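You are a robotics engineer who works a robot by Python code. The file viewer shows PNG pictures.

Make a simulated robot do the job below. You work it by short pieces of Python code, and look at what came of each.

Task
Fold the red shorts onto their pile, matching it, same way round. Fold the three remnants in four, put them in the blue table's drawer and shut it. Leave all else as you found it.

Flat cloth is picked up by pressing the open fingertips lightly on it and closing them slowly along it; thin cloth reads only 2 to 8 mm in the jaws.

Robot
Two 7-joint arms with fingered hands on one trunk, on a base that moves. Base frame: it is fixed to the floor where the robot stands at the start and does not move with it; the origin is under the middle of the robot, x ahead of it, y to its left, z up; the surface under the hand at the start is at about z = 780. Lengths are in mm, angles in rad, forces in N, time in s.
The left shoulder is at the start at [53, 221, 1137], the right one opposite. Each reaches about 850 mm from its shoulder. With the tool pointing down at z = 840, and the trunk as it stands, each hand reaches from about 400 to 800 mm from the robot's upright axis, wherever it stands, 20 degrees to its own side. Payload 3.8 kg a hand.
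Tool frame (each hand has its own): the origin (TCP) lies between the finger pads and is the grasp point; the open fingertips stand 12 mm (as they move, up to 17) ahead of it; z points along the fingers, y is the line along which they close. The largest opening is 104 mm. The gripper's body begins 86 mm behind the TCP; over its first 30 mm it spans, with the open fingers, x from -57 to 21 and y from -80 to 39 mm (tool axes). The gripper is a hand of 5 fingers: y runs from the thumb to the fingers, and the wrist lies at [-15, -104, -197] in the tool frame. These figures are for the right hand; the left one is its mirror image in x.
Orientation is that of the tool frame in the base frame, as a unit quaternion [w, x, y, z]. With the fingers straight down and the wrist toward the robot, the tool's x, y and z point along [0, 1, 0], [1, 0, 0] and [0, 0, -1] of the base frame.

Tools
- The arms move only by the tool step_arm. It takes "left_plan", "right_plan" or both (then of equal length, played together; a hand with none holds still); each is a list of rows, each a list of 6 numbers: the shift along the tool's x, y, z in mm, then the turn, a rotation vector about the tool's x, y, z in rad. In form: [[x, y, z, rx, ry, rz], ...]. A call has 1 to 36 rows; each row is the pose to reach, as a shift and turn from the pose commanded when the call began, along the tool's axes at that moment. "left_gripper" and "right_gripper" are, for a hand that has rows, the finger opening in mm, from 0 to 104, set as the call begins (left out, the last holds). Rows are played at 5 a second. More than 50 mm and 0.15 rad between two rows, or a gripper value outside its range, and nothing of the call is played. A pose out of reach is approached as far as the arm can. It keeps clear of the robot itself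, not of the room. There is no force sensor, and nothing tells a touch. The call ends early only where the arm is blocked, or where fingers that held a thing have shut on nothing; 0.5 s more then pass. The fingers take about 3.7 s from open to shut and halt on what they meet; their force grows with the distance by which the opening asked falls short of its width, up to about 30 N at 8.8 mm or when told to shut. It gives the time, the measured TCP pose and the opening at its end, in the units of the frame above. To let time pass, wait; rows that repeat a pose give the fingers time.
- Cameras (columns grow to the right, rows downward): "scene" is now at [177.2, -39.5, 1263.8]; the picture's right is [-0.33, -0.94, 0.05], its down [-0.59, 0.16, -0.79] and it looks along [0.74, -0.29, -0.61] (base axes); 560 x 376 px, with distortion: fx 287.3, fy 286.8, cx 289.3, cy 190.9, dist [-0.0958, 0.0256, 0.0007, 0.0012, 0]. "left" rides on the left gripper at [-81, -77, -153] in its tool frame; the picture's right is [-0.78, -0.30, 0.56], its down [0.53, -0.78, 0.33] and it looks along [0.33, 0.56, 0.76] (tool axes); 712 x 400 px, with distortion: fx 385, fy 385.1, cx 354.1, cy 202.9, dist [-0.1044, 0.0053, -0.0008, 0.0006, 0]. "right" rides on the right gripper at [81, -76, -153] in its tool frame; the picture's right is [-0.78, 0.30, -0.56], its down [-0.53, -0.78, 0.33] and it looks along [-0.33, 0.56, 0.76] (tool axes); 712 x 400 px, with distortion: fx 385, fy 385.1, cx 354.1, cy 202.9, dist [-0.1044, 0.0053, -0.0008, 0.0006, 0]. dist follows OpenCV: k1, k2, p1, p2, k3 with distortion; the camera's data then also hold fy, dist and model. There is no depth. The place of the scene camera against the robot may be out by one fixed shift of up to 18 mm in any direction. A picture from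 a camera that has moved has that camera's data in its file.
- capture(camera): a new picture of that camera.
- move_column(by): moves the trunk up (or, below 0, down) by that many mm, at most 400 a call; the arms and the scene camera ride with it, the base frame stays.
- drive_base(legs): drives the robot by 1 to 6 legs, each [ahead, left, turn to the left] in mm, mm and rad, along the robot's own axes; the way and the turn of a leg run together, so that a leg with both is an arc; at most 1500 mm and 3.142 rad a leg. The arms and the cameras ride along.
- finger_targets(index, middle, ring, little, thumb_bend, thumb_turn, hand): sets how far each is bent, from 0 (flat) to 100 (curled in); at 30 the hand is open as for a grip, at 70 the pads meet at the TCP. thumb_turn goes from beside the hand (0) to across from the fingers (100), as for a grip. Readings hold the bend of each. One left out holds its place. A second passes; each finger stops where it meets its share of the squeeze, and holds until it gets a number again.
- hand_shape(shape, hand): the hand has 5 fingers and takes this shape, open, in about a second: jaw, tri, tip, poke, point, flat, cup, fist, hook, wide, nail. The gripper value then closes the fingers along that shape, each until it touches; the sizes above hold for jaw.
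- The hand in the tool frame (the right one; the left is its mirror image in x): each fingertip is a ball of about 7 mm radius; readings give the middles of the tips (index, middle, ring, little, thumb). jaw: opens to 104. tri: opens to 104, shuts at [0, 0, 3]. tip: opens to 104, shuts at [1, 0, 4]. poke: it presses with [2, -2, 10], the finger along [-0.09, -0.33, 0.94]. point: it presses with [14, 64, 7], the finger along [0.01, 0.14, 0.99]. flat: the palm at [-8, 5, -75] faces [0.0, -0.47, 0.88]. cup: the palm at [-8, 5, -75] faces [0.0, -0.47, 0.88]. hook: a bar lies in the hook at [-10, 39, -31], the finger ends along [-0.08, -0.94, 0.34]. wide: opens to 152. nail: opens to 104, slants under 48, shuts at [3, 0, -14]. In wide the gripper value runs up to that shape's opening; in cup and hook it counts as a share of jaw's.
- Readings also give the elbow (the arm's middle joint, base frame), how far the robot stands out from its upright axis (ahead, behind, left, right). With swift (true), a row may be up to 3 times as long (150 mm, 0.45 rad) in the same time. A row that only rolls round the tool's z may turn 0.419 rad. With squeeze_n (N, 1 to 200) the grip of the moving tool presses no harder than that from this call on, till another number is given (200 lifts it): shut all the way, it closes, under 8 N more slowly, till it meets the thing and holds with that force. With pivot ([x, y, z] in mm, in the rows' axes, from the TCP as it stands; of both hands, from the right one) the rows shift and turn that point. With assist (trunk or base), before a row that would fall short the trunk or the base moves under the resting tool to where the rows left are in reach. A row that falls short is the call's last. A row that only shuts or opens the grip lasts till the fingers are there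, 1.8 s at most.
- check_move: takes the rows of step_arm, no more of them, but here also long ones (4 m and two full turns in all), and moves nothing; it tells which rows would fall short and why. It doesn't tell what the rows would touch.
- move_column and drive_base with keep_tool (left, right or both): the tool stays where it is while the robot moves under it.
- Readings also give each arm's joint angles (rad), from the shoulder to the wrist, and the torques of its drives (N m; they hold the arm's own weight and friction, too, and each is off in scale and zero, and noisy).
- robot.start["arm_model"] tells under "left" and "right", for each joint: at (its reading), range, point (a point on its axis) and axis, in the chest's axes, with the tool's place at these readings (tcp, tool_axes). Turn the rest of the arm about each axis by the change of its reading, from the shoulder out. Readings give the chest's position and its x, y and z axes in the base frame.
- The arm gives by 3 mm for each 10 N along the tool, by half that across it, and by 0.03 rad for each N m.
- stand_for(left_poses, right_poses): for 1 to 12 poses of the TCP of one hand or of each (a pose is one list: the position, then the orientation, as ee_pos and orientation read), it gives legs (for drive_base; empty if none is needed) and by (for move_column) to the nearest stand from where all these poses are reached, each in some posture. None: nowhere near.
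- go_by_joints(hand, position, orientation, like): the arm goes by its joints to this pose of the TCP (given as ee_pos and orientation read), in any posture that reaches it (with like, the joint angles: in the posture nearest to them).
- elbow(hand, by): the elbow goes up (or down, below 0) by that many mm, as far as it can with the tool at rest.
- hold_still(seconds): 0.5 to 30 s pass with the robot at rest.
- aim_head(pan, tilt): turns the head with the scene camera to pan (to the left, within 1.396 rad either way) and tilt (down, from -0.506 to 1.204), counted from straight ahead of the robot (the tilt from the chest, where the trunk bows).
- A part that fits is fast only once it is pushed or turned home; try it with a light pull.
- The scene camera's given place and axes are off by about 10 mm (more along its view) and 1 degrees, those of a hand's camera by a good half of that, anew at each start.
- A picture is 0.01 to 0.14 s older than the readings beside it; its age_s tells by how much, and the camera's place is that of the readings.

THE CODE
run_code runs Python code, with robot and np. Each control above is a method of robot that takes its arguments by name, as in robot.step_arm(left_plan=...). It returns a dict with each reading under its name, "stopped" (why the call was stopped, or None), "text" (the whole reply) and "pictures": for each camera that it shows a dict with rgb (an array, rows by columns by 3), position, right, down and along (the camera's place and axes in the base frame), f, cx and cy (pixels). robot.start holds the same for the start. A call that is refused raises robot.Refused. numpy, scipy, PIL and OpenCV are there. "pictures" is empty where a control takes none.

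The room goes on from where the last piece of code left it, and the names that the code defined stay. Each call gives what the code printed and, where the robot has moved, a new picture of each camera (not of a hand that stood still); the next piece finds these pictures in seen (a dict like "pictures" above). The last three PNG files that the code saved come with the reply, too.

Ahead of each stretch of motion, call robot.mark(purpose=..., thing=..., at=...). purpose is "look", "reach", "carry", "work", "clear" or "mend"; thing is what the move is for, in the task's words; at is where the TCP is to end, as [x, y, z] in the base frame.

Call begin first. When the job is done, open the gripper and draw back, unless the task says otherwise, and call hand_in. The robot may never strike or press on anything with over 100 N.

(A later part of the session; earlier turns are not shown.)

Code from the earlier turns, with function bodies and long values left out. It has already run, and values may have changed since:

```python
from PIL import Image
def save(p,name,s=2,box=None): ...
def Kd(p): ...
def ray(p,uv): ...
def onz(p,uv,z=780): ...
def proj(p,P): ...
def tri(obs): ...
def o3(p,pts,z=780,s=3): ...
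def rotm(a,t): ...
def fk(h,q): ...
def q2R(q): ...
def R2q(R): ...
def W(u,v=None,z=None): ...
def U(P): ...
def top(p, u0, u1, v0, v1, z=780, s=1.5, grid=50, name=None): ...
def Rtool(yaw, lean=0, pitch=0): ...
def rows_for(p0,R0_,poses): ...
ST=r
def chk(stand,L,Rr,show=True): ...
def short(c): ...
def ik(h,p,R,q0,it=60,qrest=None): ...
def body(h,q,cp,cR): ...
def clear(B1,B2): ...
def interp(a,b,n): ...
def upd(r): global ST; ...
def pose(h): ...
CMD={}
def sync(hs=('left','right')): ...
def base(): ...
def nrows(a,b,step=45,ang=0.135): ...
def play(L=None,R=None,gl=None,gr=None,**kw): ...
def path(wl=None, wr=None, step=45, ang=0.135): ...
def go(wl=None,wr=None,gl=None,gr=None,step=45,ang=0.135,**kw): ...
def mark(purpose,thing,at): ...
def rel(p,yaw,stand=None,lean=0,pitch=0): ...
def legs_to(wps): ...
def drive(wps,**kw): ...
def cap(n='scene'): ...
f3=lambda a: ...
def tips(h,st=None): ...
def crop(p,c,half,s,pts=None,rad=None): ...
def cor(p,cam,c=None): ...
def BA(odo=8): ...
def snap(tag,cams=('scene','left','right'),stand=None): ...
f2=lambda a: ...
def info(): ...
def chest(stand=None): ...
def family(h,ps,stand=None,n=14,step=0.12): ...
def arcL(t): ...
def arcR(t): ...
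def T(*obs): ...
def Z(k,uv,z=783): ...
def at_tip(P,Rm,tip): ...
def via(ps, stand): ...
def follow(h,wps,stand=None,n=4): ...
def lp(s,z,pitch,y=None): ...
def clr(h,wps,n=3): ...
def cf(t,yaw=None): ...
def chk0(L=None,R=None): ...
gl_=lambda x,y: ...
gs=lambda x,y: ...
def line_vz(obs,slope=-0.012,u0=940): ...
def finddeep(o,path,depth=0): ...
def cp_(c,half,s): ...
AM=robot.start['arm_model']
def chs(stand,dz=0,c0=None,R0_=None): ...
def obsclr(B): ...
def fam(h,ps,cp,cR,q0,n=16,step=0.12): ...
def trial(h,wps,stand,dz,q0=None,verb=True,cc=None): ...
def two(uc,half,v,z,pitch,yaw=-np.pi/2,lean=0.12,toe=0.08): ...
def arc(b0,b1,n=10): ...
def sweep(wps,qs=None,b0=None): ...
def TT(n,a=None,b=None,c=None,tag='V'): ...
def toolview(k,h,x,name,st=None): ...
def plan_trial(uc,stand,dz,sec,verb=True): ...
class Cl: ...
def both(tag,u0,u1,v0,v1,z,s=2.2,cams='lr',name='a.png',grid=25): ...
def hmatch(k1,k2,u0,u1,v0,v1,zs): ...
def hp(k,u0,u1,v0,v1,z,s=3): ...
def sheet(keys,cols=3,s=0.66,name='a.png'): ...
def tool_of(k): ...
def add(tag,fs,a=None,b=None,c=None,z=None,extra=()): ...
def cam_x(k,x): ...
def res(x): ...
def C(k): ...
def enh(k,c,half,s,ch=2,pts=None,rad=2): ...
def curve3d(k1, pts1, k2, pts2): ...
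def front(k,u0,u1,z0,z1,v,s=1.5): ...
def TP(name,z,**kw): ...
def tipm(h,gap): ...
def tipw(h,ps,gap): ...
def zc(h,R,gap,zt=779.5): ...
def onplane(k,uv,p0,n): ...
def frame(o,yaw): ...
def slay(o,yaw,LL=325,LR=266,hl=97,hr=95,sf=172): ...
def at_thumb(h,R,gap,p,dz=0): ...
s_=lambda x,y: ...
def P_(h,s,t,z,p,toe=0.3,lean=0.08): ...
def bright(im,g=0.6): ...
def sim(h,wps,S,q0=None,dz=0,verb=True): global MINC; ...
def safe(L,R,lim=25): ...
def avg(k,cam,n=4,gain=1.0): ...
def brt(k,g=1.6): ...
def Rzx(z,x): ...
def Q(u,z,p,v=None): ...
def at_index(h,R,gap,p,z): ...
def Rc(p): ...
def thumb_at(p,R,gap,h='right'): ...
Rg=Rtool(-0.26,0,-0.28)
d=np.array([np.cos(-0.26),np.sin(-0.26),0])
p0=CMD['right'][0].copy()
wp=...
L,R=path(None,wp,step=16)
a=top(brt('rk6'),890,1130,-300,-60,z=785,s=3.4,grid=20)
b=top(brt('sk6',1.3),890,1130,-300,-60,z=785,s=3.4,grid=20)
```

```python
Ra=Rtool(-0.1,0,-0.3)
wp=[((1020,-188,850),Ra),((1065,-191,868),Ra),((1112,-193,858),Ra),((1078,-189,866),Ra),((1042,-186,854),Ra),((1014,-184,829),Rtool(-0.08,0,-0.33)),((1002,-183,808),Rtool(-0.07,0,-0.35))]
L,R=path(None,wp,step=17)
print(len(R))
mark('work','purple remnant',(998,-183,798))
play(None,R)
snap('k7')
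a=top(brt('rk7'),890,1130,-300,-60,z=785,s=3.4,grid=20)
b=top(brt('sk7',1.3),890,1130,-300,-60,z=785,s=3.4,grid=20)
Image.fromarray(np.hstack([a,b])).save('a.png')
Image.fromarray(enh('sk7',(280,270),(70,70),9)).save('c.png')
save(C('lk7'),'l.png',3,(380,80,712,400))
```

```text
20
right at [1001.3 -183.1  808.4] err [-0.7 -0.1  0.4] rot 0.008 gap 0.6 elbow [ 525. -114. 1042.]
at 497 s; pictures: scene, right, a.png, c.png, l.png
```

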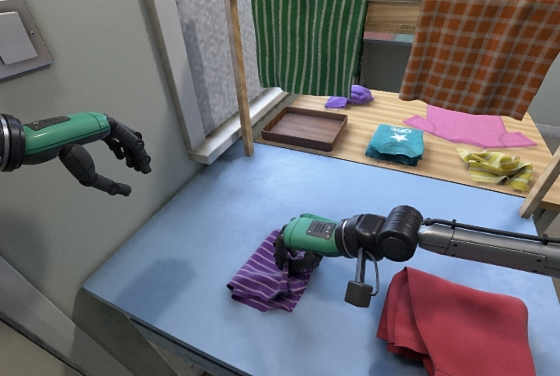

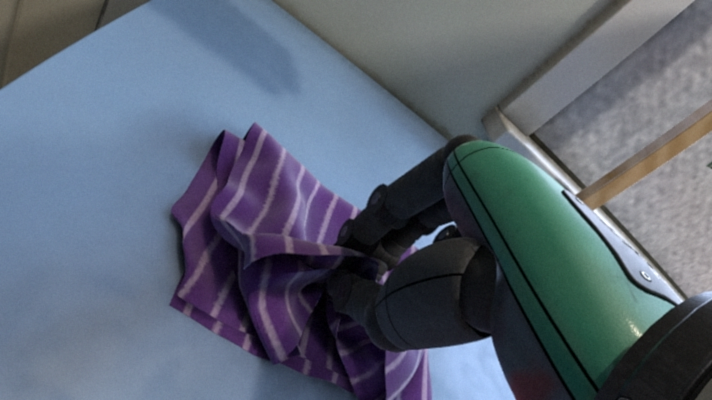

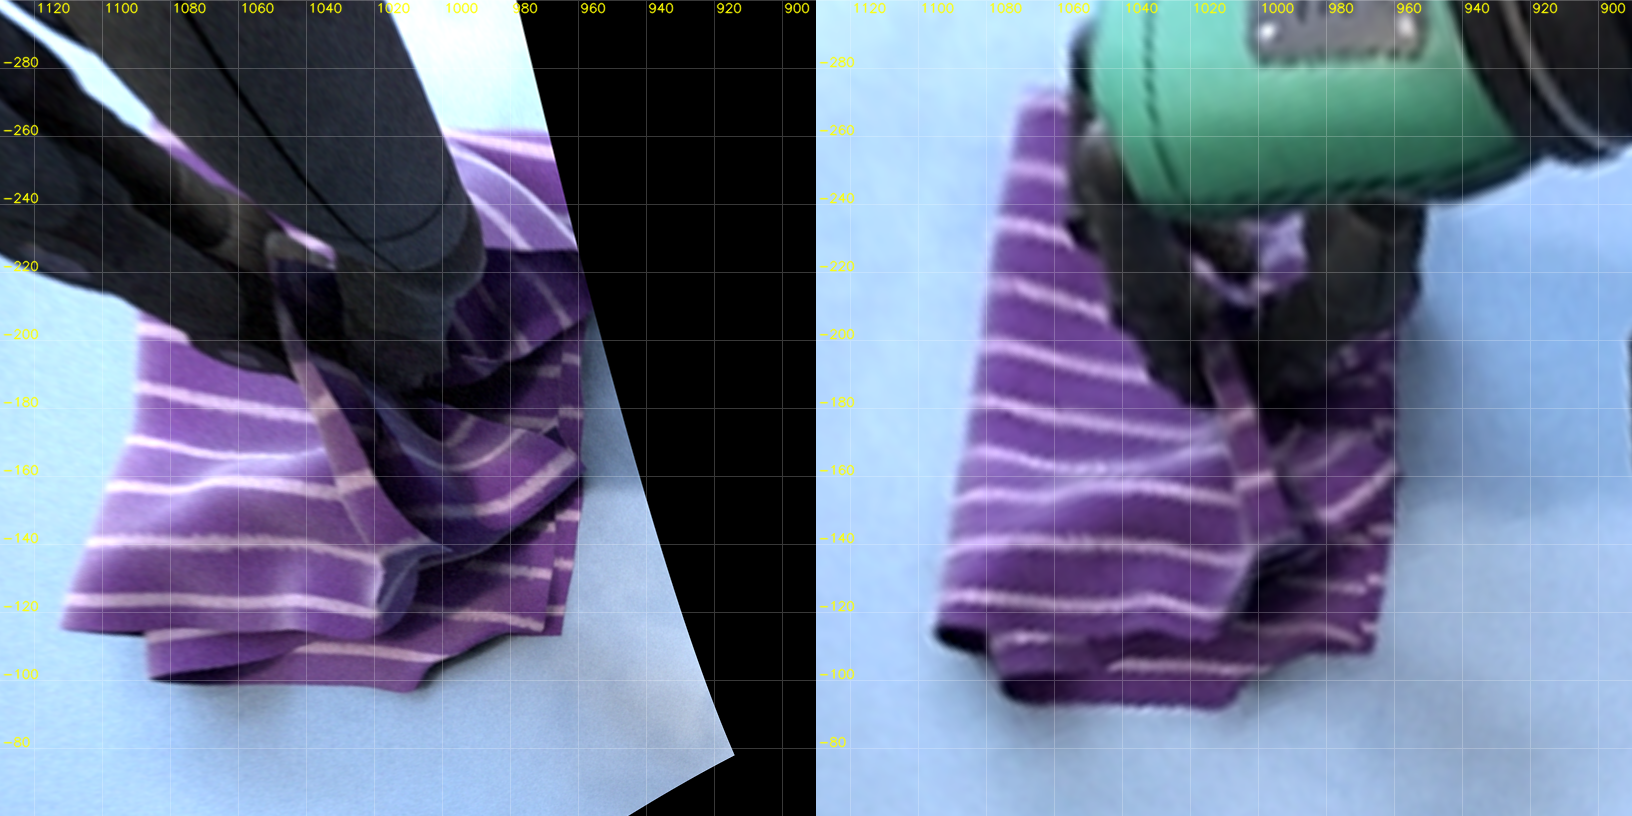

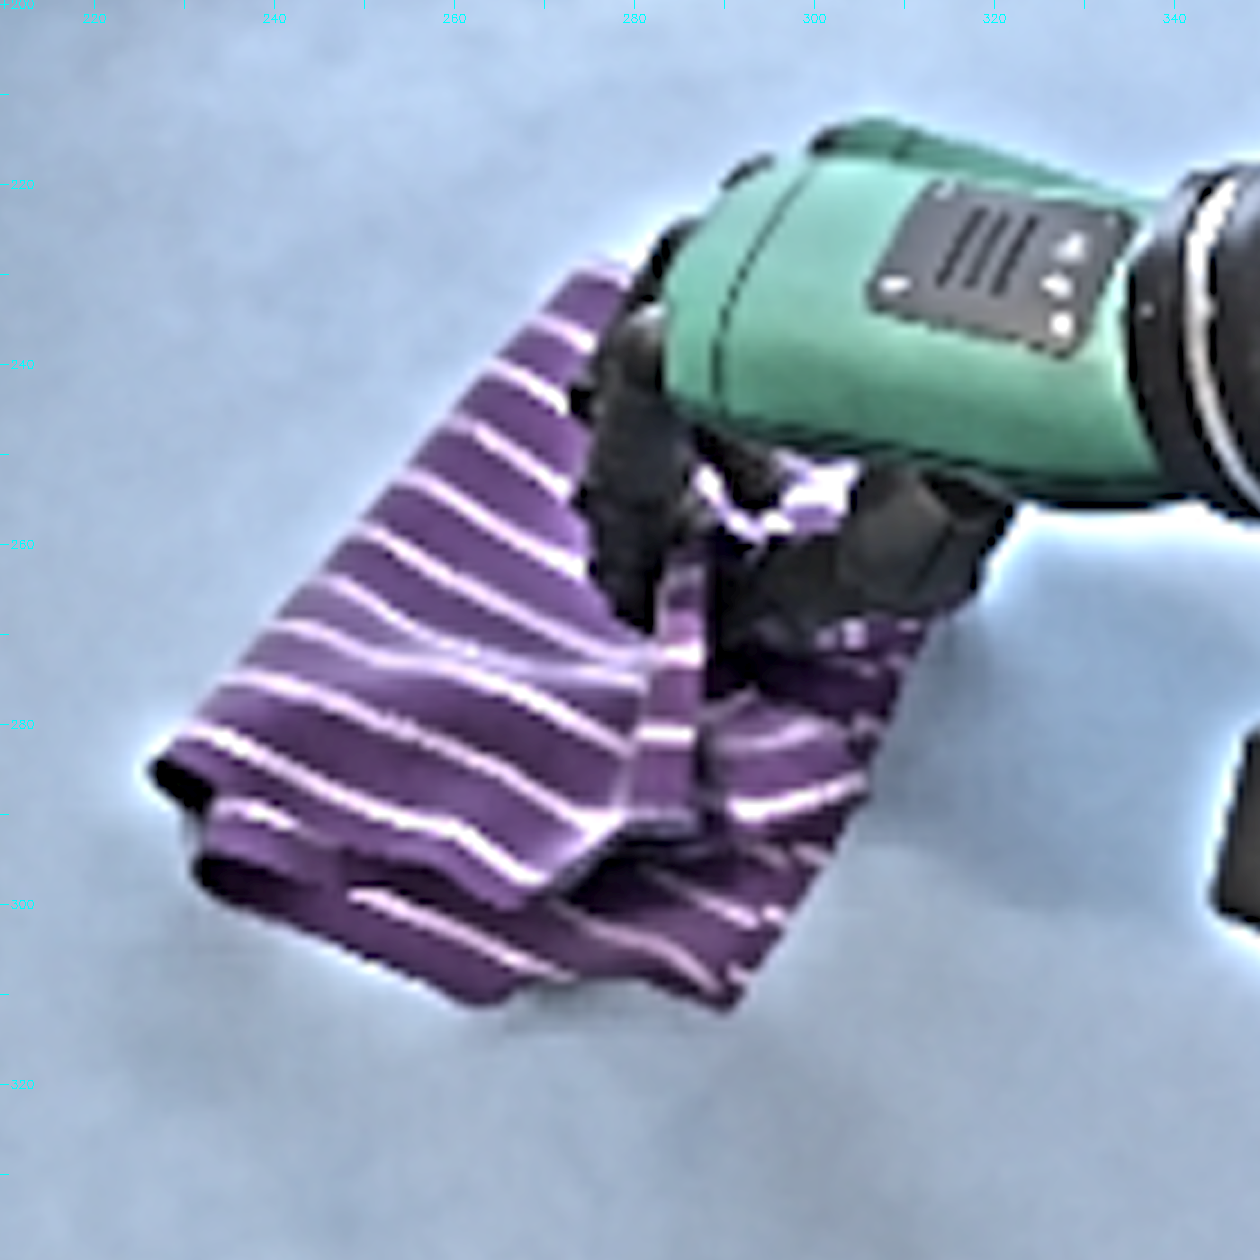

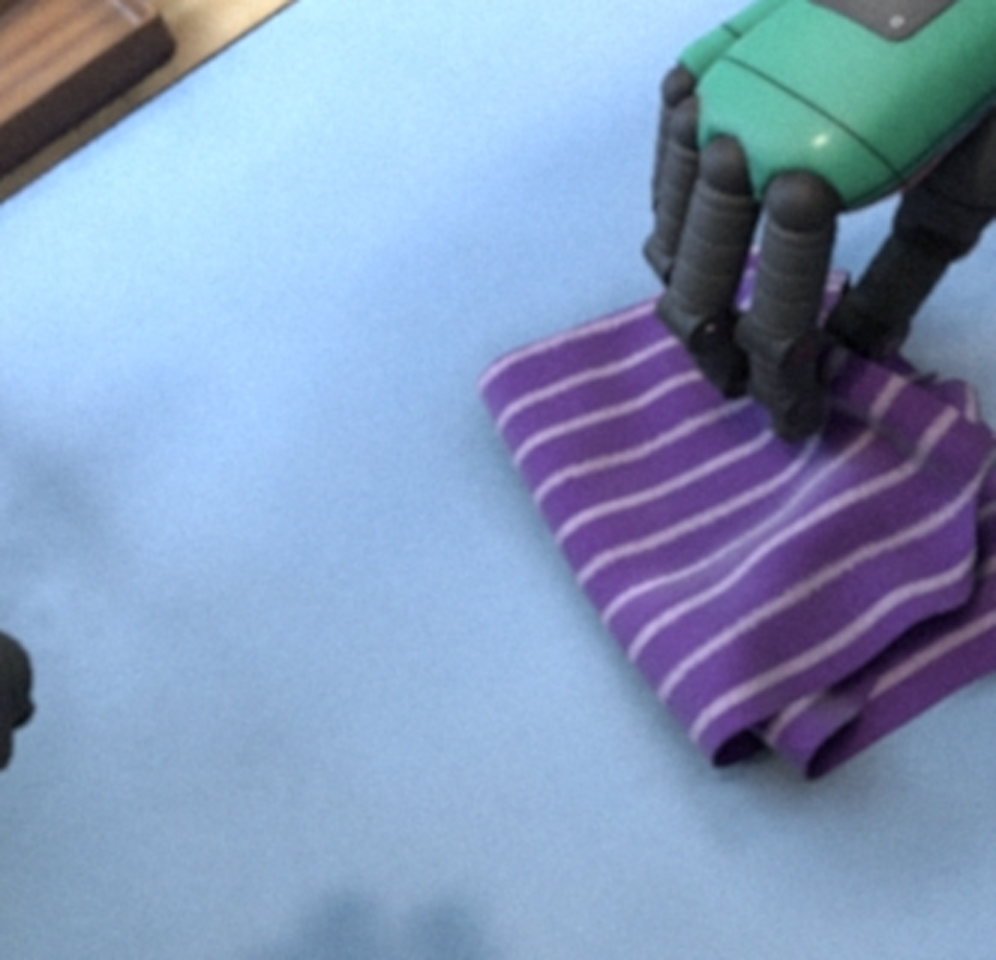

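```python
wp=[((1020,-182,845),Rtool(-0.1,0.3,-0.4))]
L,R=path(None,wp,step=12,ang=0.09)
mark('mend','purple remnant',wp[-1][0])
play(None,R)
snap('k8')
Image.fromarray(enh('rk8',(290,260),(150,130),5)).save('b.png')
Image.fromarray(enh('sk8',(280,270),(70,70),9)).save('c.png')
save(C('lk8'),'l.png',3,(380,80,712,400))
```

```text
right at [1020.2 -181.2  845.9] err [0.2 0.8 0.9] rot 0.011 gap 0.6 elbow [ 535. -113. 1031.]
at 499 s; pictures: scene, right, b.png, c.png, l.png
```

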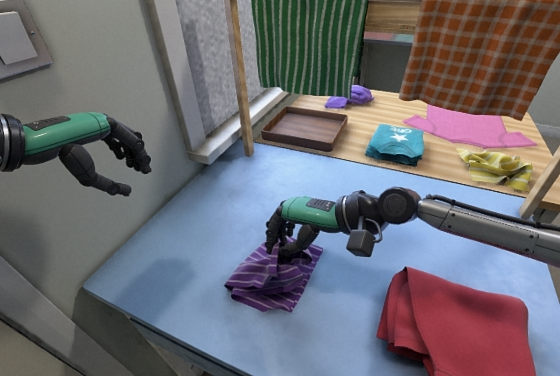

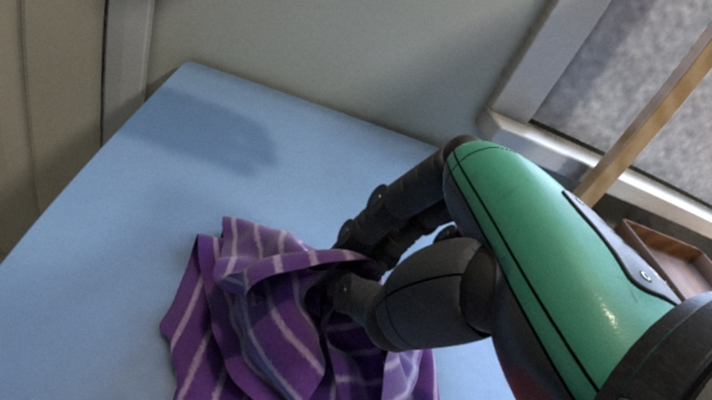

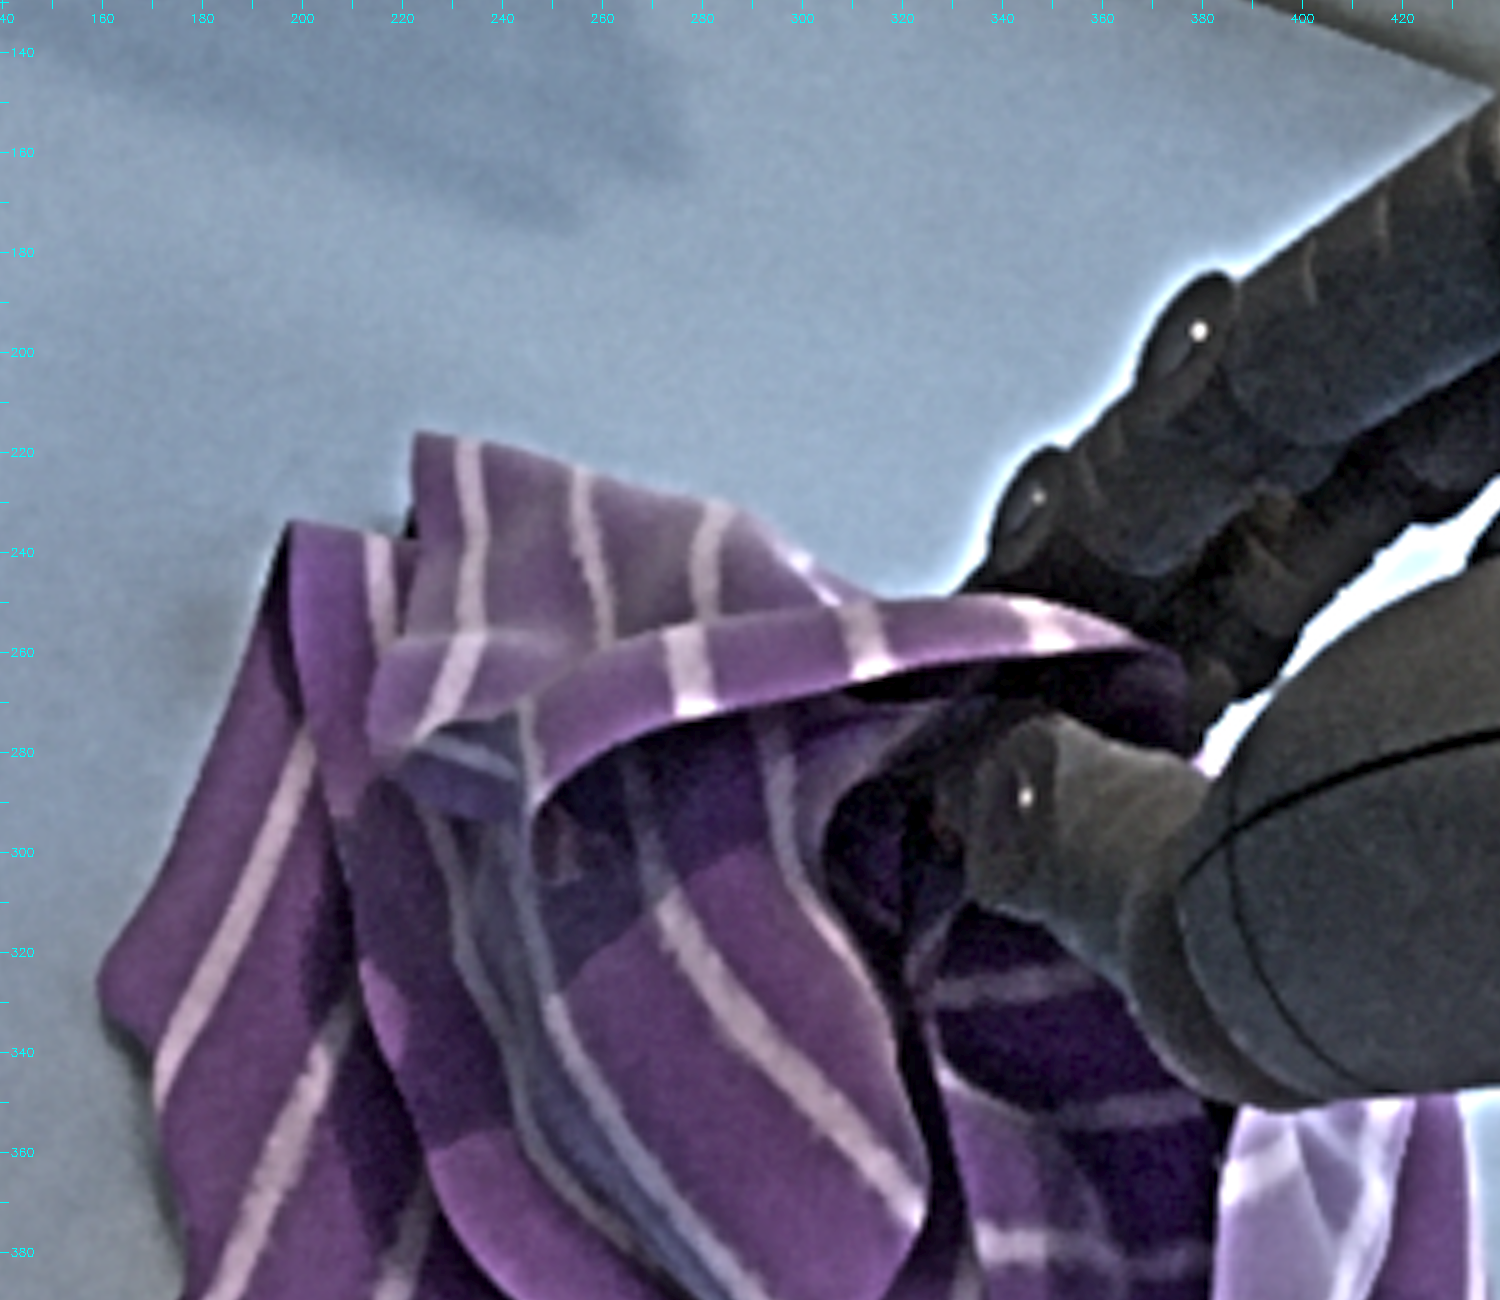

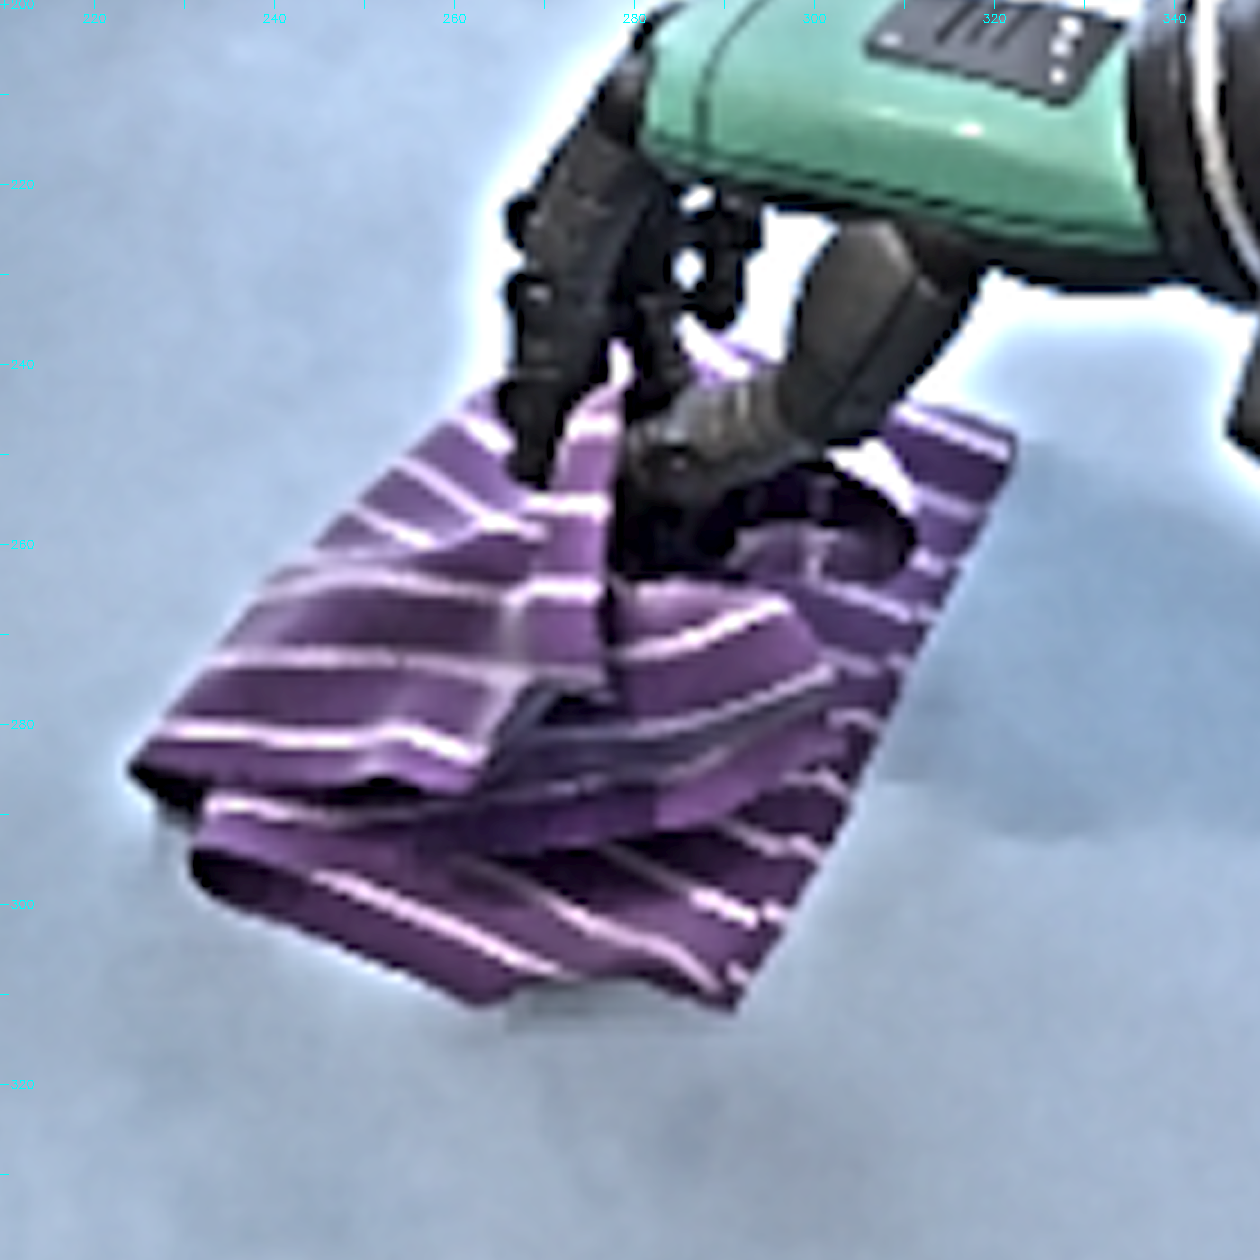

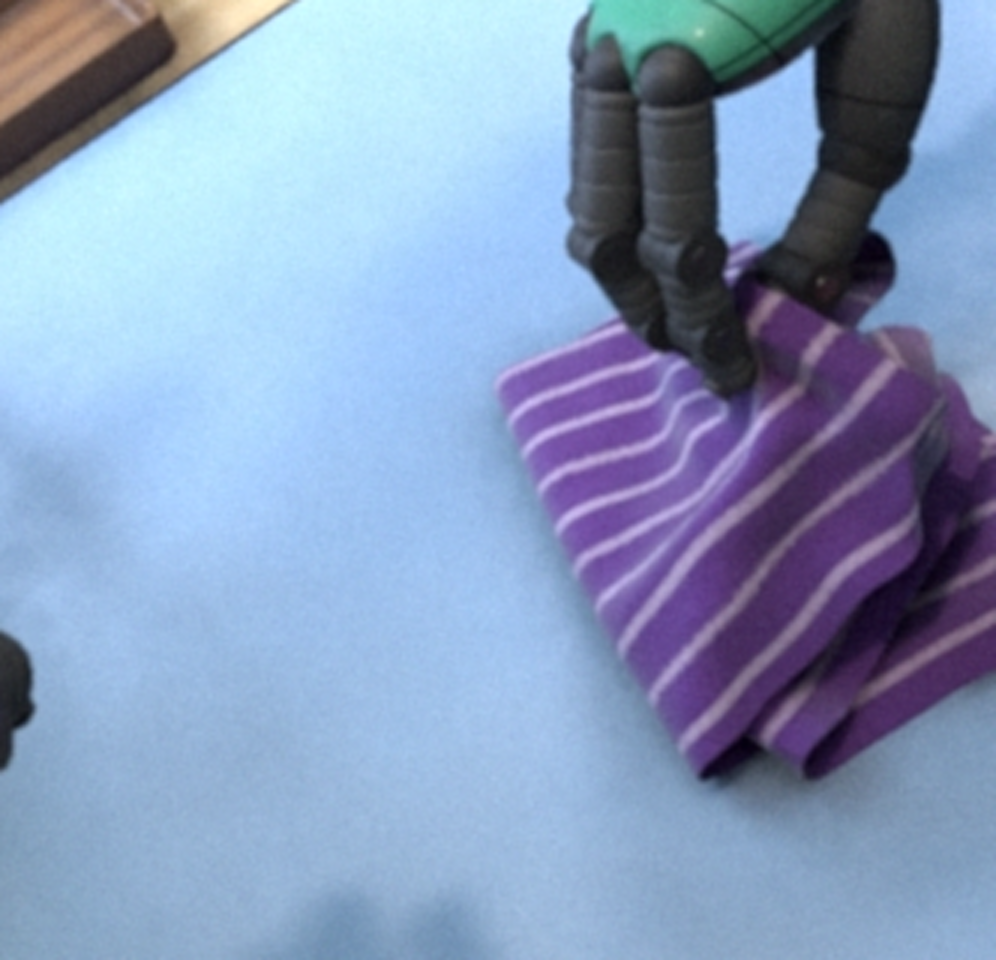

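```python
R=[((1018,-182,843),Rtool(-0.1,0.28,-0.38)),((1014,-182,839),Rtool(-0.1,0.25,-0.35)),((1008,-181,833),Rtool(-0.1,0.22,-0.31)),((1000,-181,825),Rtool(-0.1,0.18,-0.27)),((990,-180,817),Rtool(-0.1,0.14,-0.23)),((978,-179,810),Rtool(-0.1,0.1,-0.19)),((964,-178,806),Rtool(-0.1,0.06,-0.16)),((948,-177,805),Rtool(-0.1,0.03,-0.14)),((932,-176,809),Rtool(-0.1,0,-0.14)),((920,-175,825),Rtool(-0.1,0,-0.16)),((914,-175,850),Rtool(-0.1,0,-0.2))]
mark('clear','purple remnant',R[-1][0])
play(None,R,gr=32)
snap('k9')
a=top(brt('rk9'),890,1130,-300,-60,z=785,s=3.4,grid=20)
b=top(brt('sk9',1.3),890,1130,-300,-60,z=785,s=3.4,grid=20)
Image.fromarray(np.hstack([a,b])).save('a.png')
Image.fromarray(enh('sk9',(280,270),(70,70),9)).save('c.png')
Image.fromarray(enh('rk9',(260,190),(150,130),5)).save('b.png')
```

```text
right at [ 913.4 -174.2  850.9] err [-0.6  0.8  0.9] rot 0.009 gap 31.0 elbow [ 459.  -99. 1095.]
at 502 s; pictures: scene, right, a.png, c.png, b.png
```

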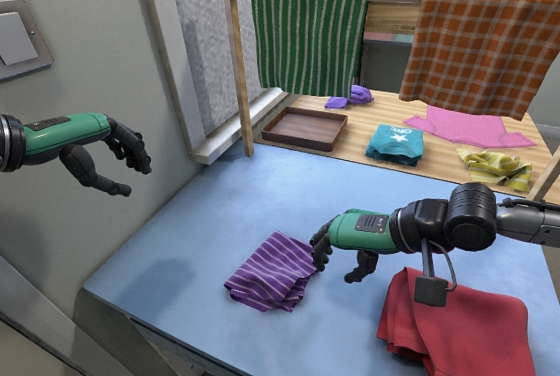

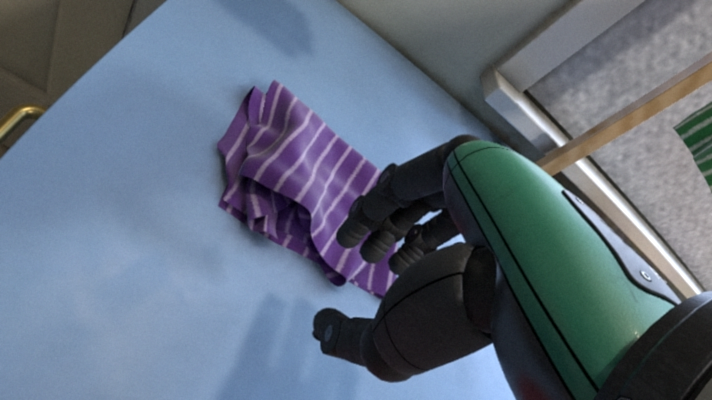

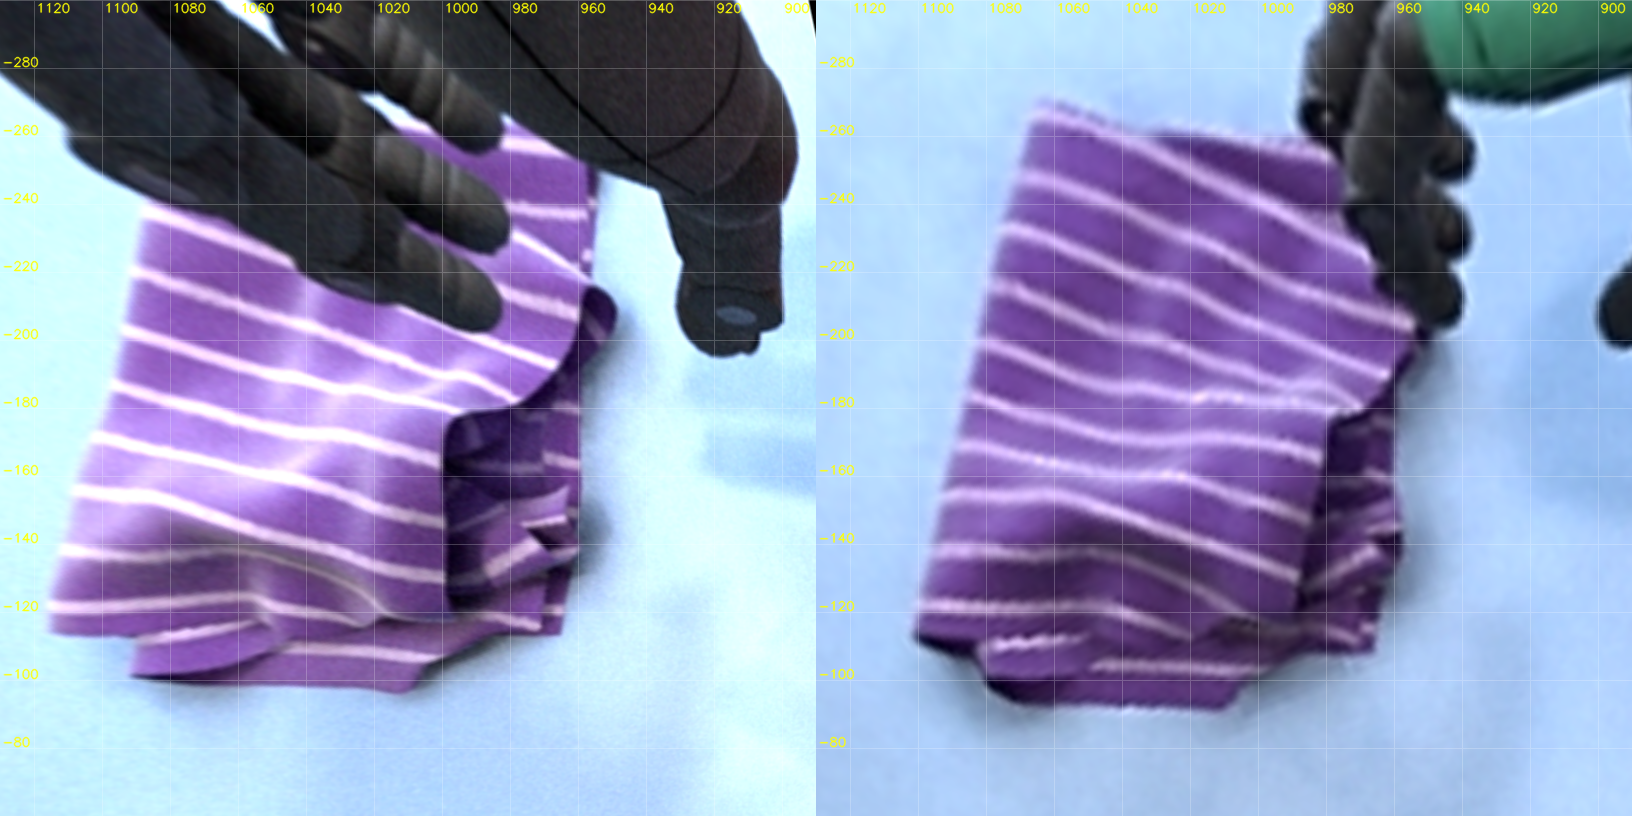

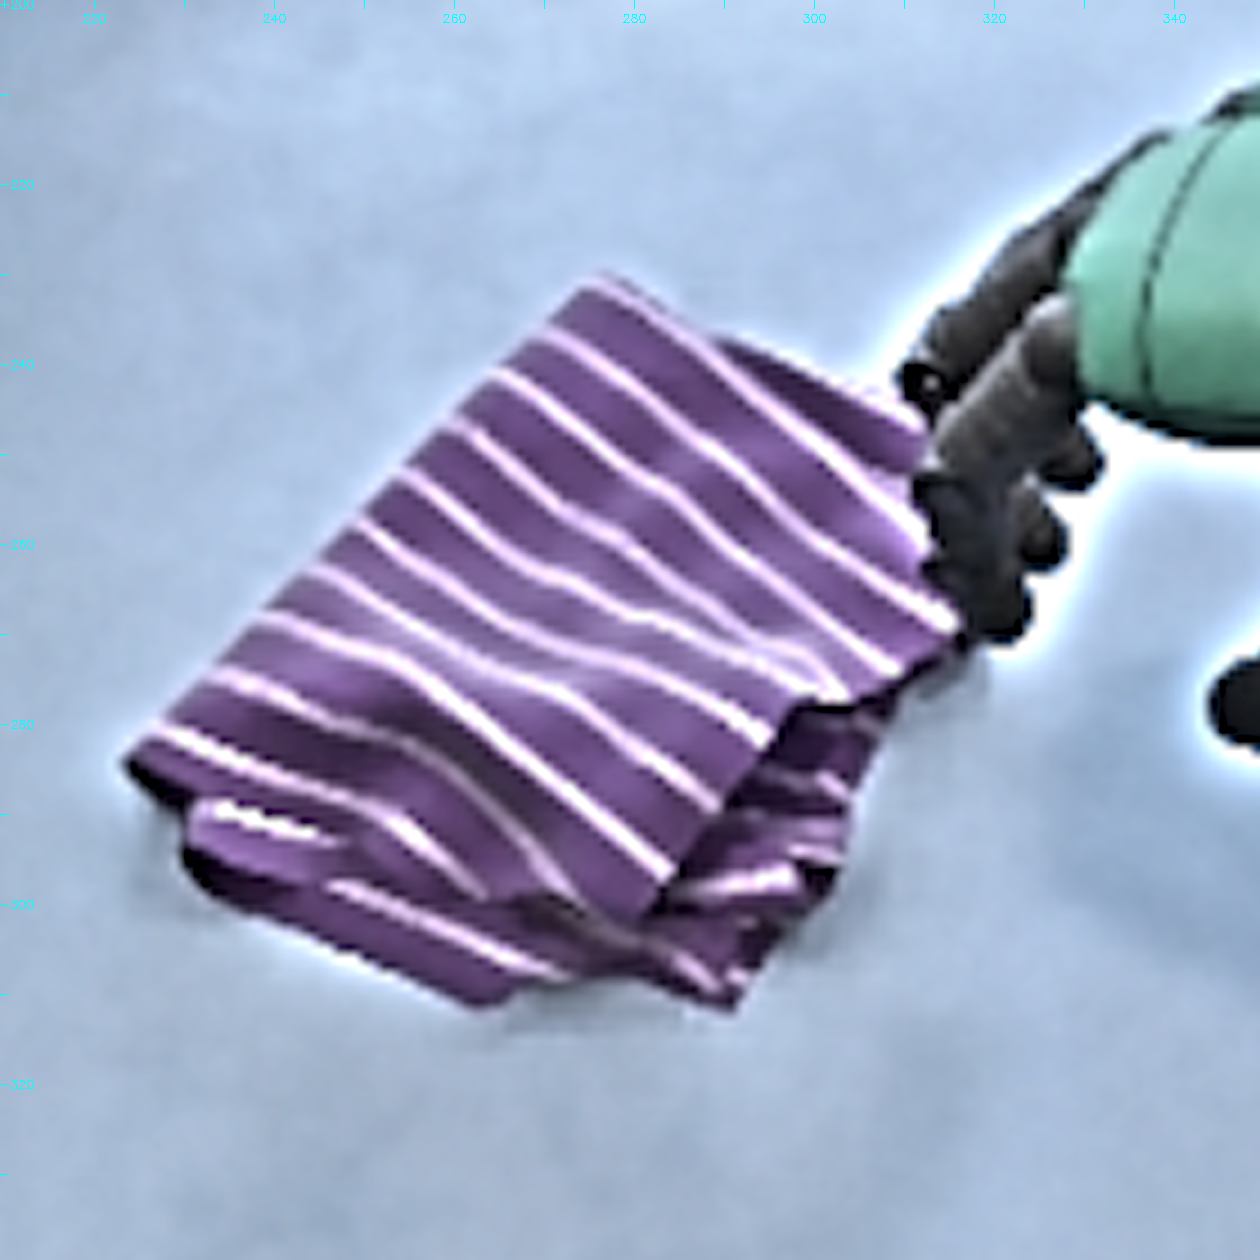

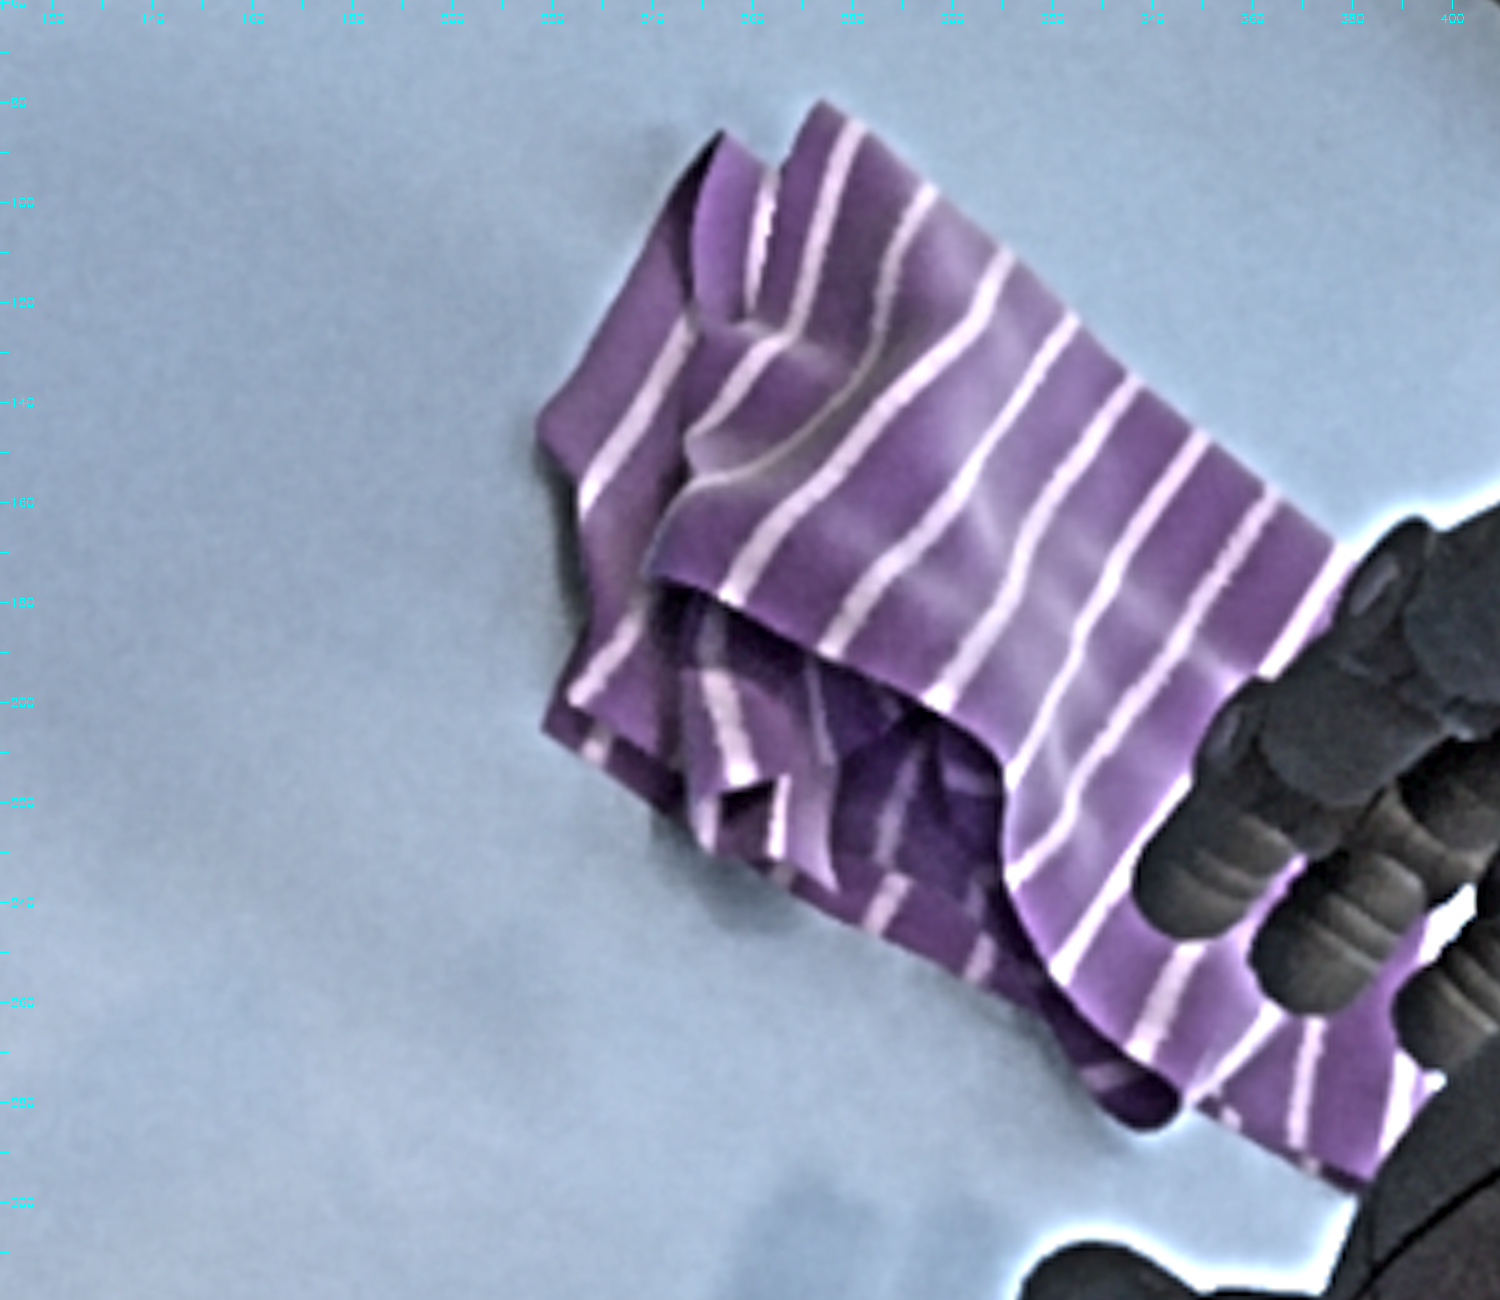

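```python
print(ST['stands out'])
for h in ('left','right'): print(h,[j['range'] for j in robot.start['arm_model'][h]['joints']] if 'joints' in robot.start['arm_model'][h] else robot.start['arm_model'][h].keys())
print('right yaw range at purple')
sim('right',[((1040,-190,850),Rtool(y,0,0)) for y in (-0.5,-0.9,-1.2,-1.4,-1.6,-1.8)],None)
print('right yaw range at front')
sim('right',[((970,-50,800),Rtool(y,0,0)) for y in (-0.5,0,0.3,0.6,0.9)],None)
```

```text
[520.0, 360.0, 470.0, 500.0]
left dict_keys(['at', 'range', 'point', 'axis', 'slides', 'tcp', 'tool_axes'])
right dict_keys(['at', 'range', 'point', 'axis', 'slides', 'tcp', 'tool_axes'])
right yaw range at purple
  r [1040. -190.  850.] e 0 elb [ 615. -138. 1090.] wall 282 lever 367 axis 375 low 843 [ 1.56  0.36 -1.64  1.67  1.   -0.92  0.7 ]
  r [1040. -190.  850.] e 0 elb [ 637. -136. 1085.] wall 290 lever 331 axis 357 low 843 [ 1.54  0.29 -1.64  1.69  0.79 -1.18  1.19]
  r [1040. -190.  850.] e 0 elb [ 662. -131. 1080.] wall 258 lever 314 axis 345 low 843 [ 1.53  0.2  -1.63  1.65  0.73 -1.4   1.47]
  r [1040. -190.  850.] e 0 elb [ 681. -126. 1076.] wall 239 lever 309 axis 340 low 843 [ 1.51  0.13 -1.62  1.59  0.72 -1.53  1.64]
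  r [1040. -190.  850.] e 0 elb [ 701. -118. 1072.] wall 223 lever 310 axis 327 low 843 [ 1.5   0.06 -1.6   1.51  0.72 -1.66  1.78]
  r [1040. -190.  850.] e 0 elb [ 721. -109. 1068.] wall 210 lever 315 axis 314 low 843 [ 1.48 -0.01 -1.58  1.42  0.73 -1.77  1.91]
right yaw range at front
  r [970. -50. 800.] e 0 elb [ 560. -117. 1028.] wall 352 lever 373 axis 220 low 793 [ 1.31  0.53 -1.68  2.17  0.55 -1.14  1.04]
  r [970. -50. 800.] e 0 elb [ 550. -127. 1066.] wall 341 lever 388 axis 222 low 793 [ 1.46  0.58 -1.76  2.08  0.97 -0.78  0.4 ]
  r [970. -50. 800.] e 0 elb [ 559. -133. 1082.] wall 337 lever 380 axis 241 low 793 [ 1.53  0.55 -1.81  1.98  1.37 -0.69 -0.14]
  r [970. -50. 800.] e 0 elb [ 573. -134. 1076.] wall 336 lever 375 axis 269 low 793 [ 1.51  0.5  -1.76  1.86  1.7  -0.8  -0.67]
  r [970. -50. 800.] e 0 elb [ 595. -133. 1067.] wall 337 lever 372 axis 301 low 793 [ 1.48  0.43 -1.7   1.72  1.87 -0.99 -1.06]
at 502 s; pictures: none, as the robot has not moved
```

```python
print(np.round(AM['right']['range'],2));print(np.round(AM['left']['range'],2))
print(base(),pose('right')[0],pose('left')[0],ST['right_finger_gap'],np.round(ST['right_joint angles'],2))
snap('m0')
a=top(brt('rm0'),890,1130,-300,-60,z=785,s=3.4,grid=20)
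b=top(brt('sm0',1.3),890,1130,-300,-60,z=785,s=3.4,grid=20)
Image.fromarray(np.hstack([a,b])).save('a.png')
for y in (-1.2,-1.4,-1.6,-1.76):
    print(y,chk0(None,[((1000,-185,870),Rtool(-0.7,0,0)),((1050,-188,850),Rtool(y,0,0)),((1050,-188,792),Rtool(y,0,0))]))
```

```text
[[-1.15  2.97]
 [-0.4   2.57]
 [-2.57  2.57]
 [ 0.03  2.51]
 [-2.86  2.86]
 [-2.01  2.01]
 [-3.    3.  ]]
[[-1.15  2.97]
 [-0.4   2.57]
 [-2.57  2.57]
 [ 0.03  2.51]
 [-2.86  2.86]
 [-2.01  2.01]
 [-3.    3.  ]]
[801.56 268.32  -1.28] [ 913.39 -174.19  850.9 ] [1200.55 -105.06 1013.3 ] 31.0 [ 1.52  0.92 -1.69  2.02  1.38 -0.53 -0.07]
-1.2 OK
-1.4 OK
-1.6 OK
-1.76 OK
at 502 s; pictures: scene, a.png
```

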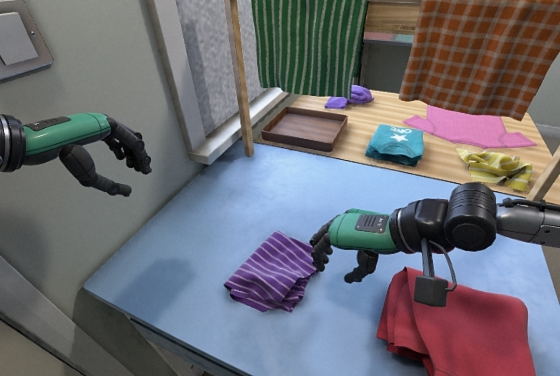

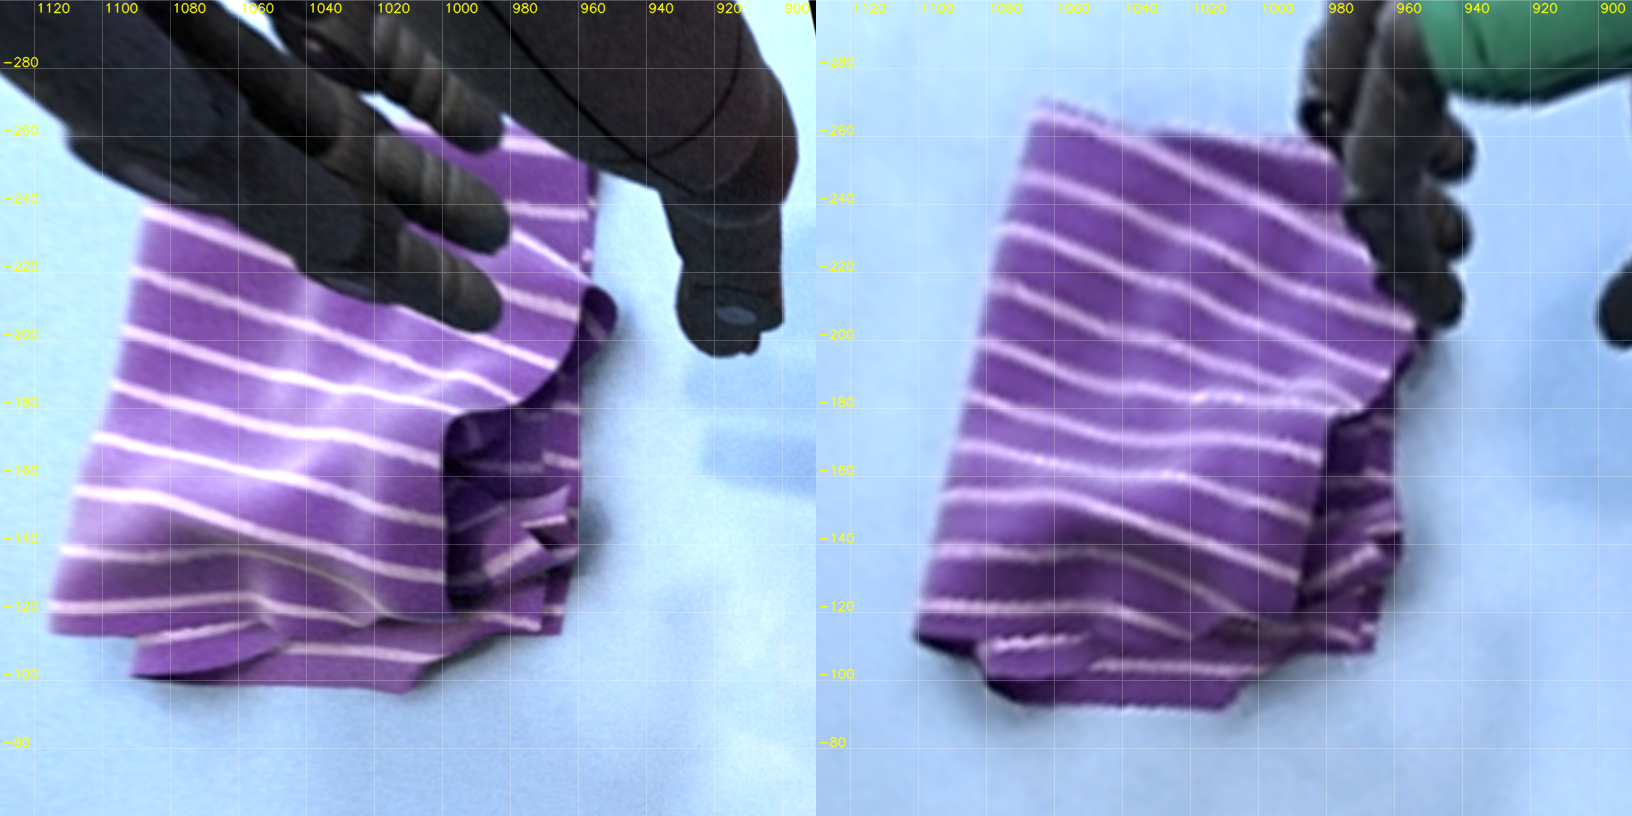

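```python
Rs=Rtool(-1.78,0,-0.012)
pS=np.array([1053,-185,791.5])
print(np.round(tipw('right',(pS,Rs),100),1))
wl=[((1205,-130,1075),Rtool(-1.65,-0.1,-0.55))]
wr=[((985,-182,875),Rtool(-0.9,0,-0.1)),((1050,-185,850),Rtool(-1.7,0,-0.02)),(pS+[0,0,20],Rs),(pS,Rs)]
L,R=path(wl,wr,step=[40,40,25,8])
print(len(R));safe(L,R)
mark('reach','purple remnant',pS)
play(L,R,gr=100)
info()
snap('m1')
Image.fromarray(enh('sm1',(280,270),(70,70),9)).save('c.png')
save(brt('rm1',1.3),'r.png',2)
```

```text
[[1046.4 -242.4  787.7]
 [1030.1 -239.   788.3]
 [1013.9 -236.   792. ]
 [ 999.6 -234.3  804.8]
 [1064.9 -128.8  788. ]]
17
left wall,lever,err [69. 61.  0.]
left at [1204.4 -130.3 1075.7] err [-0.6 -0.3  0.7] rot 0.007 gap 25.8 elbow [1217.  245.  915.]
right at [1053.2 -185.4  792.6] err [ 0.2 -0.4  1.1] rot 0.003 gap 98.9 elbow [ 734.  -88. 1026.]
left tq [9.05, 3.86, 4.04, 3.38, 0.07, 0.96, 0.05] bend [61.0, 61.0, 61.0, 61.0, 60.0, 100.0] tipz [1076.2 1075.5 1076.9 1085.4 1055.7]
right tq [13.93, -3.2, 5.93, 2.27, -0.82, -0.14, -0.02] bend [32.0, 32.0, 31.0, 32.0, 32.0, 97.0] tipz [783.4 782.3 784.8 805.1 783.1]
at 506 s; pictures: scene, right, left, c.png, r.png
```

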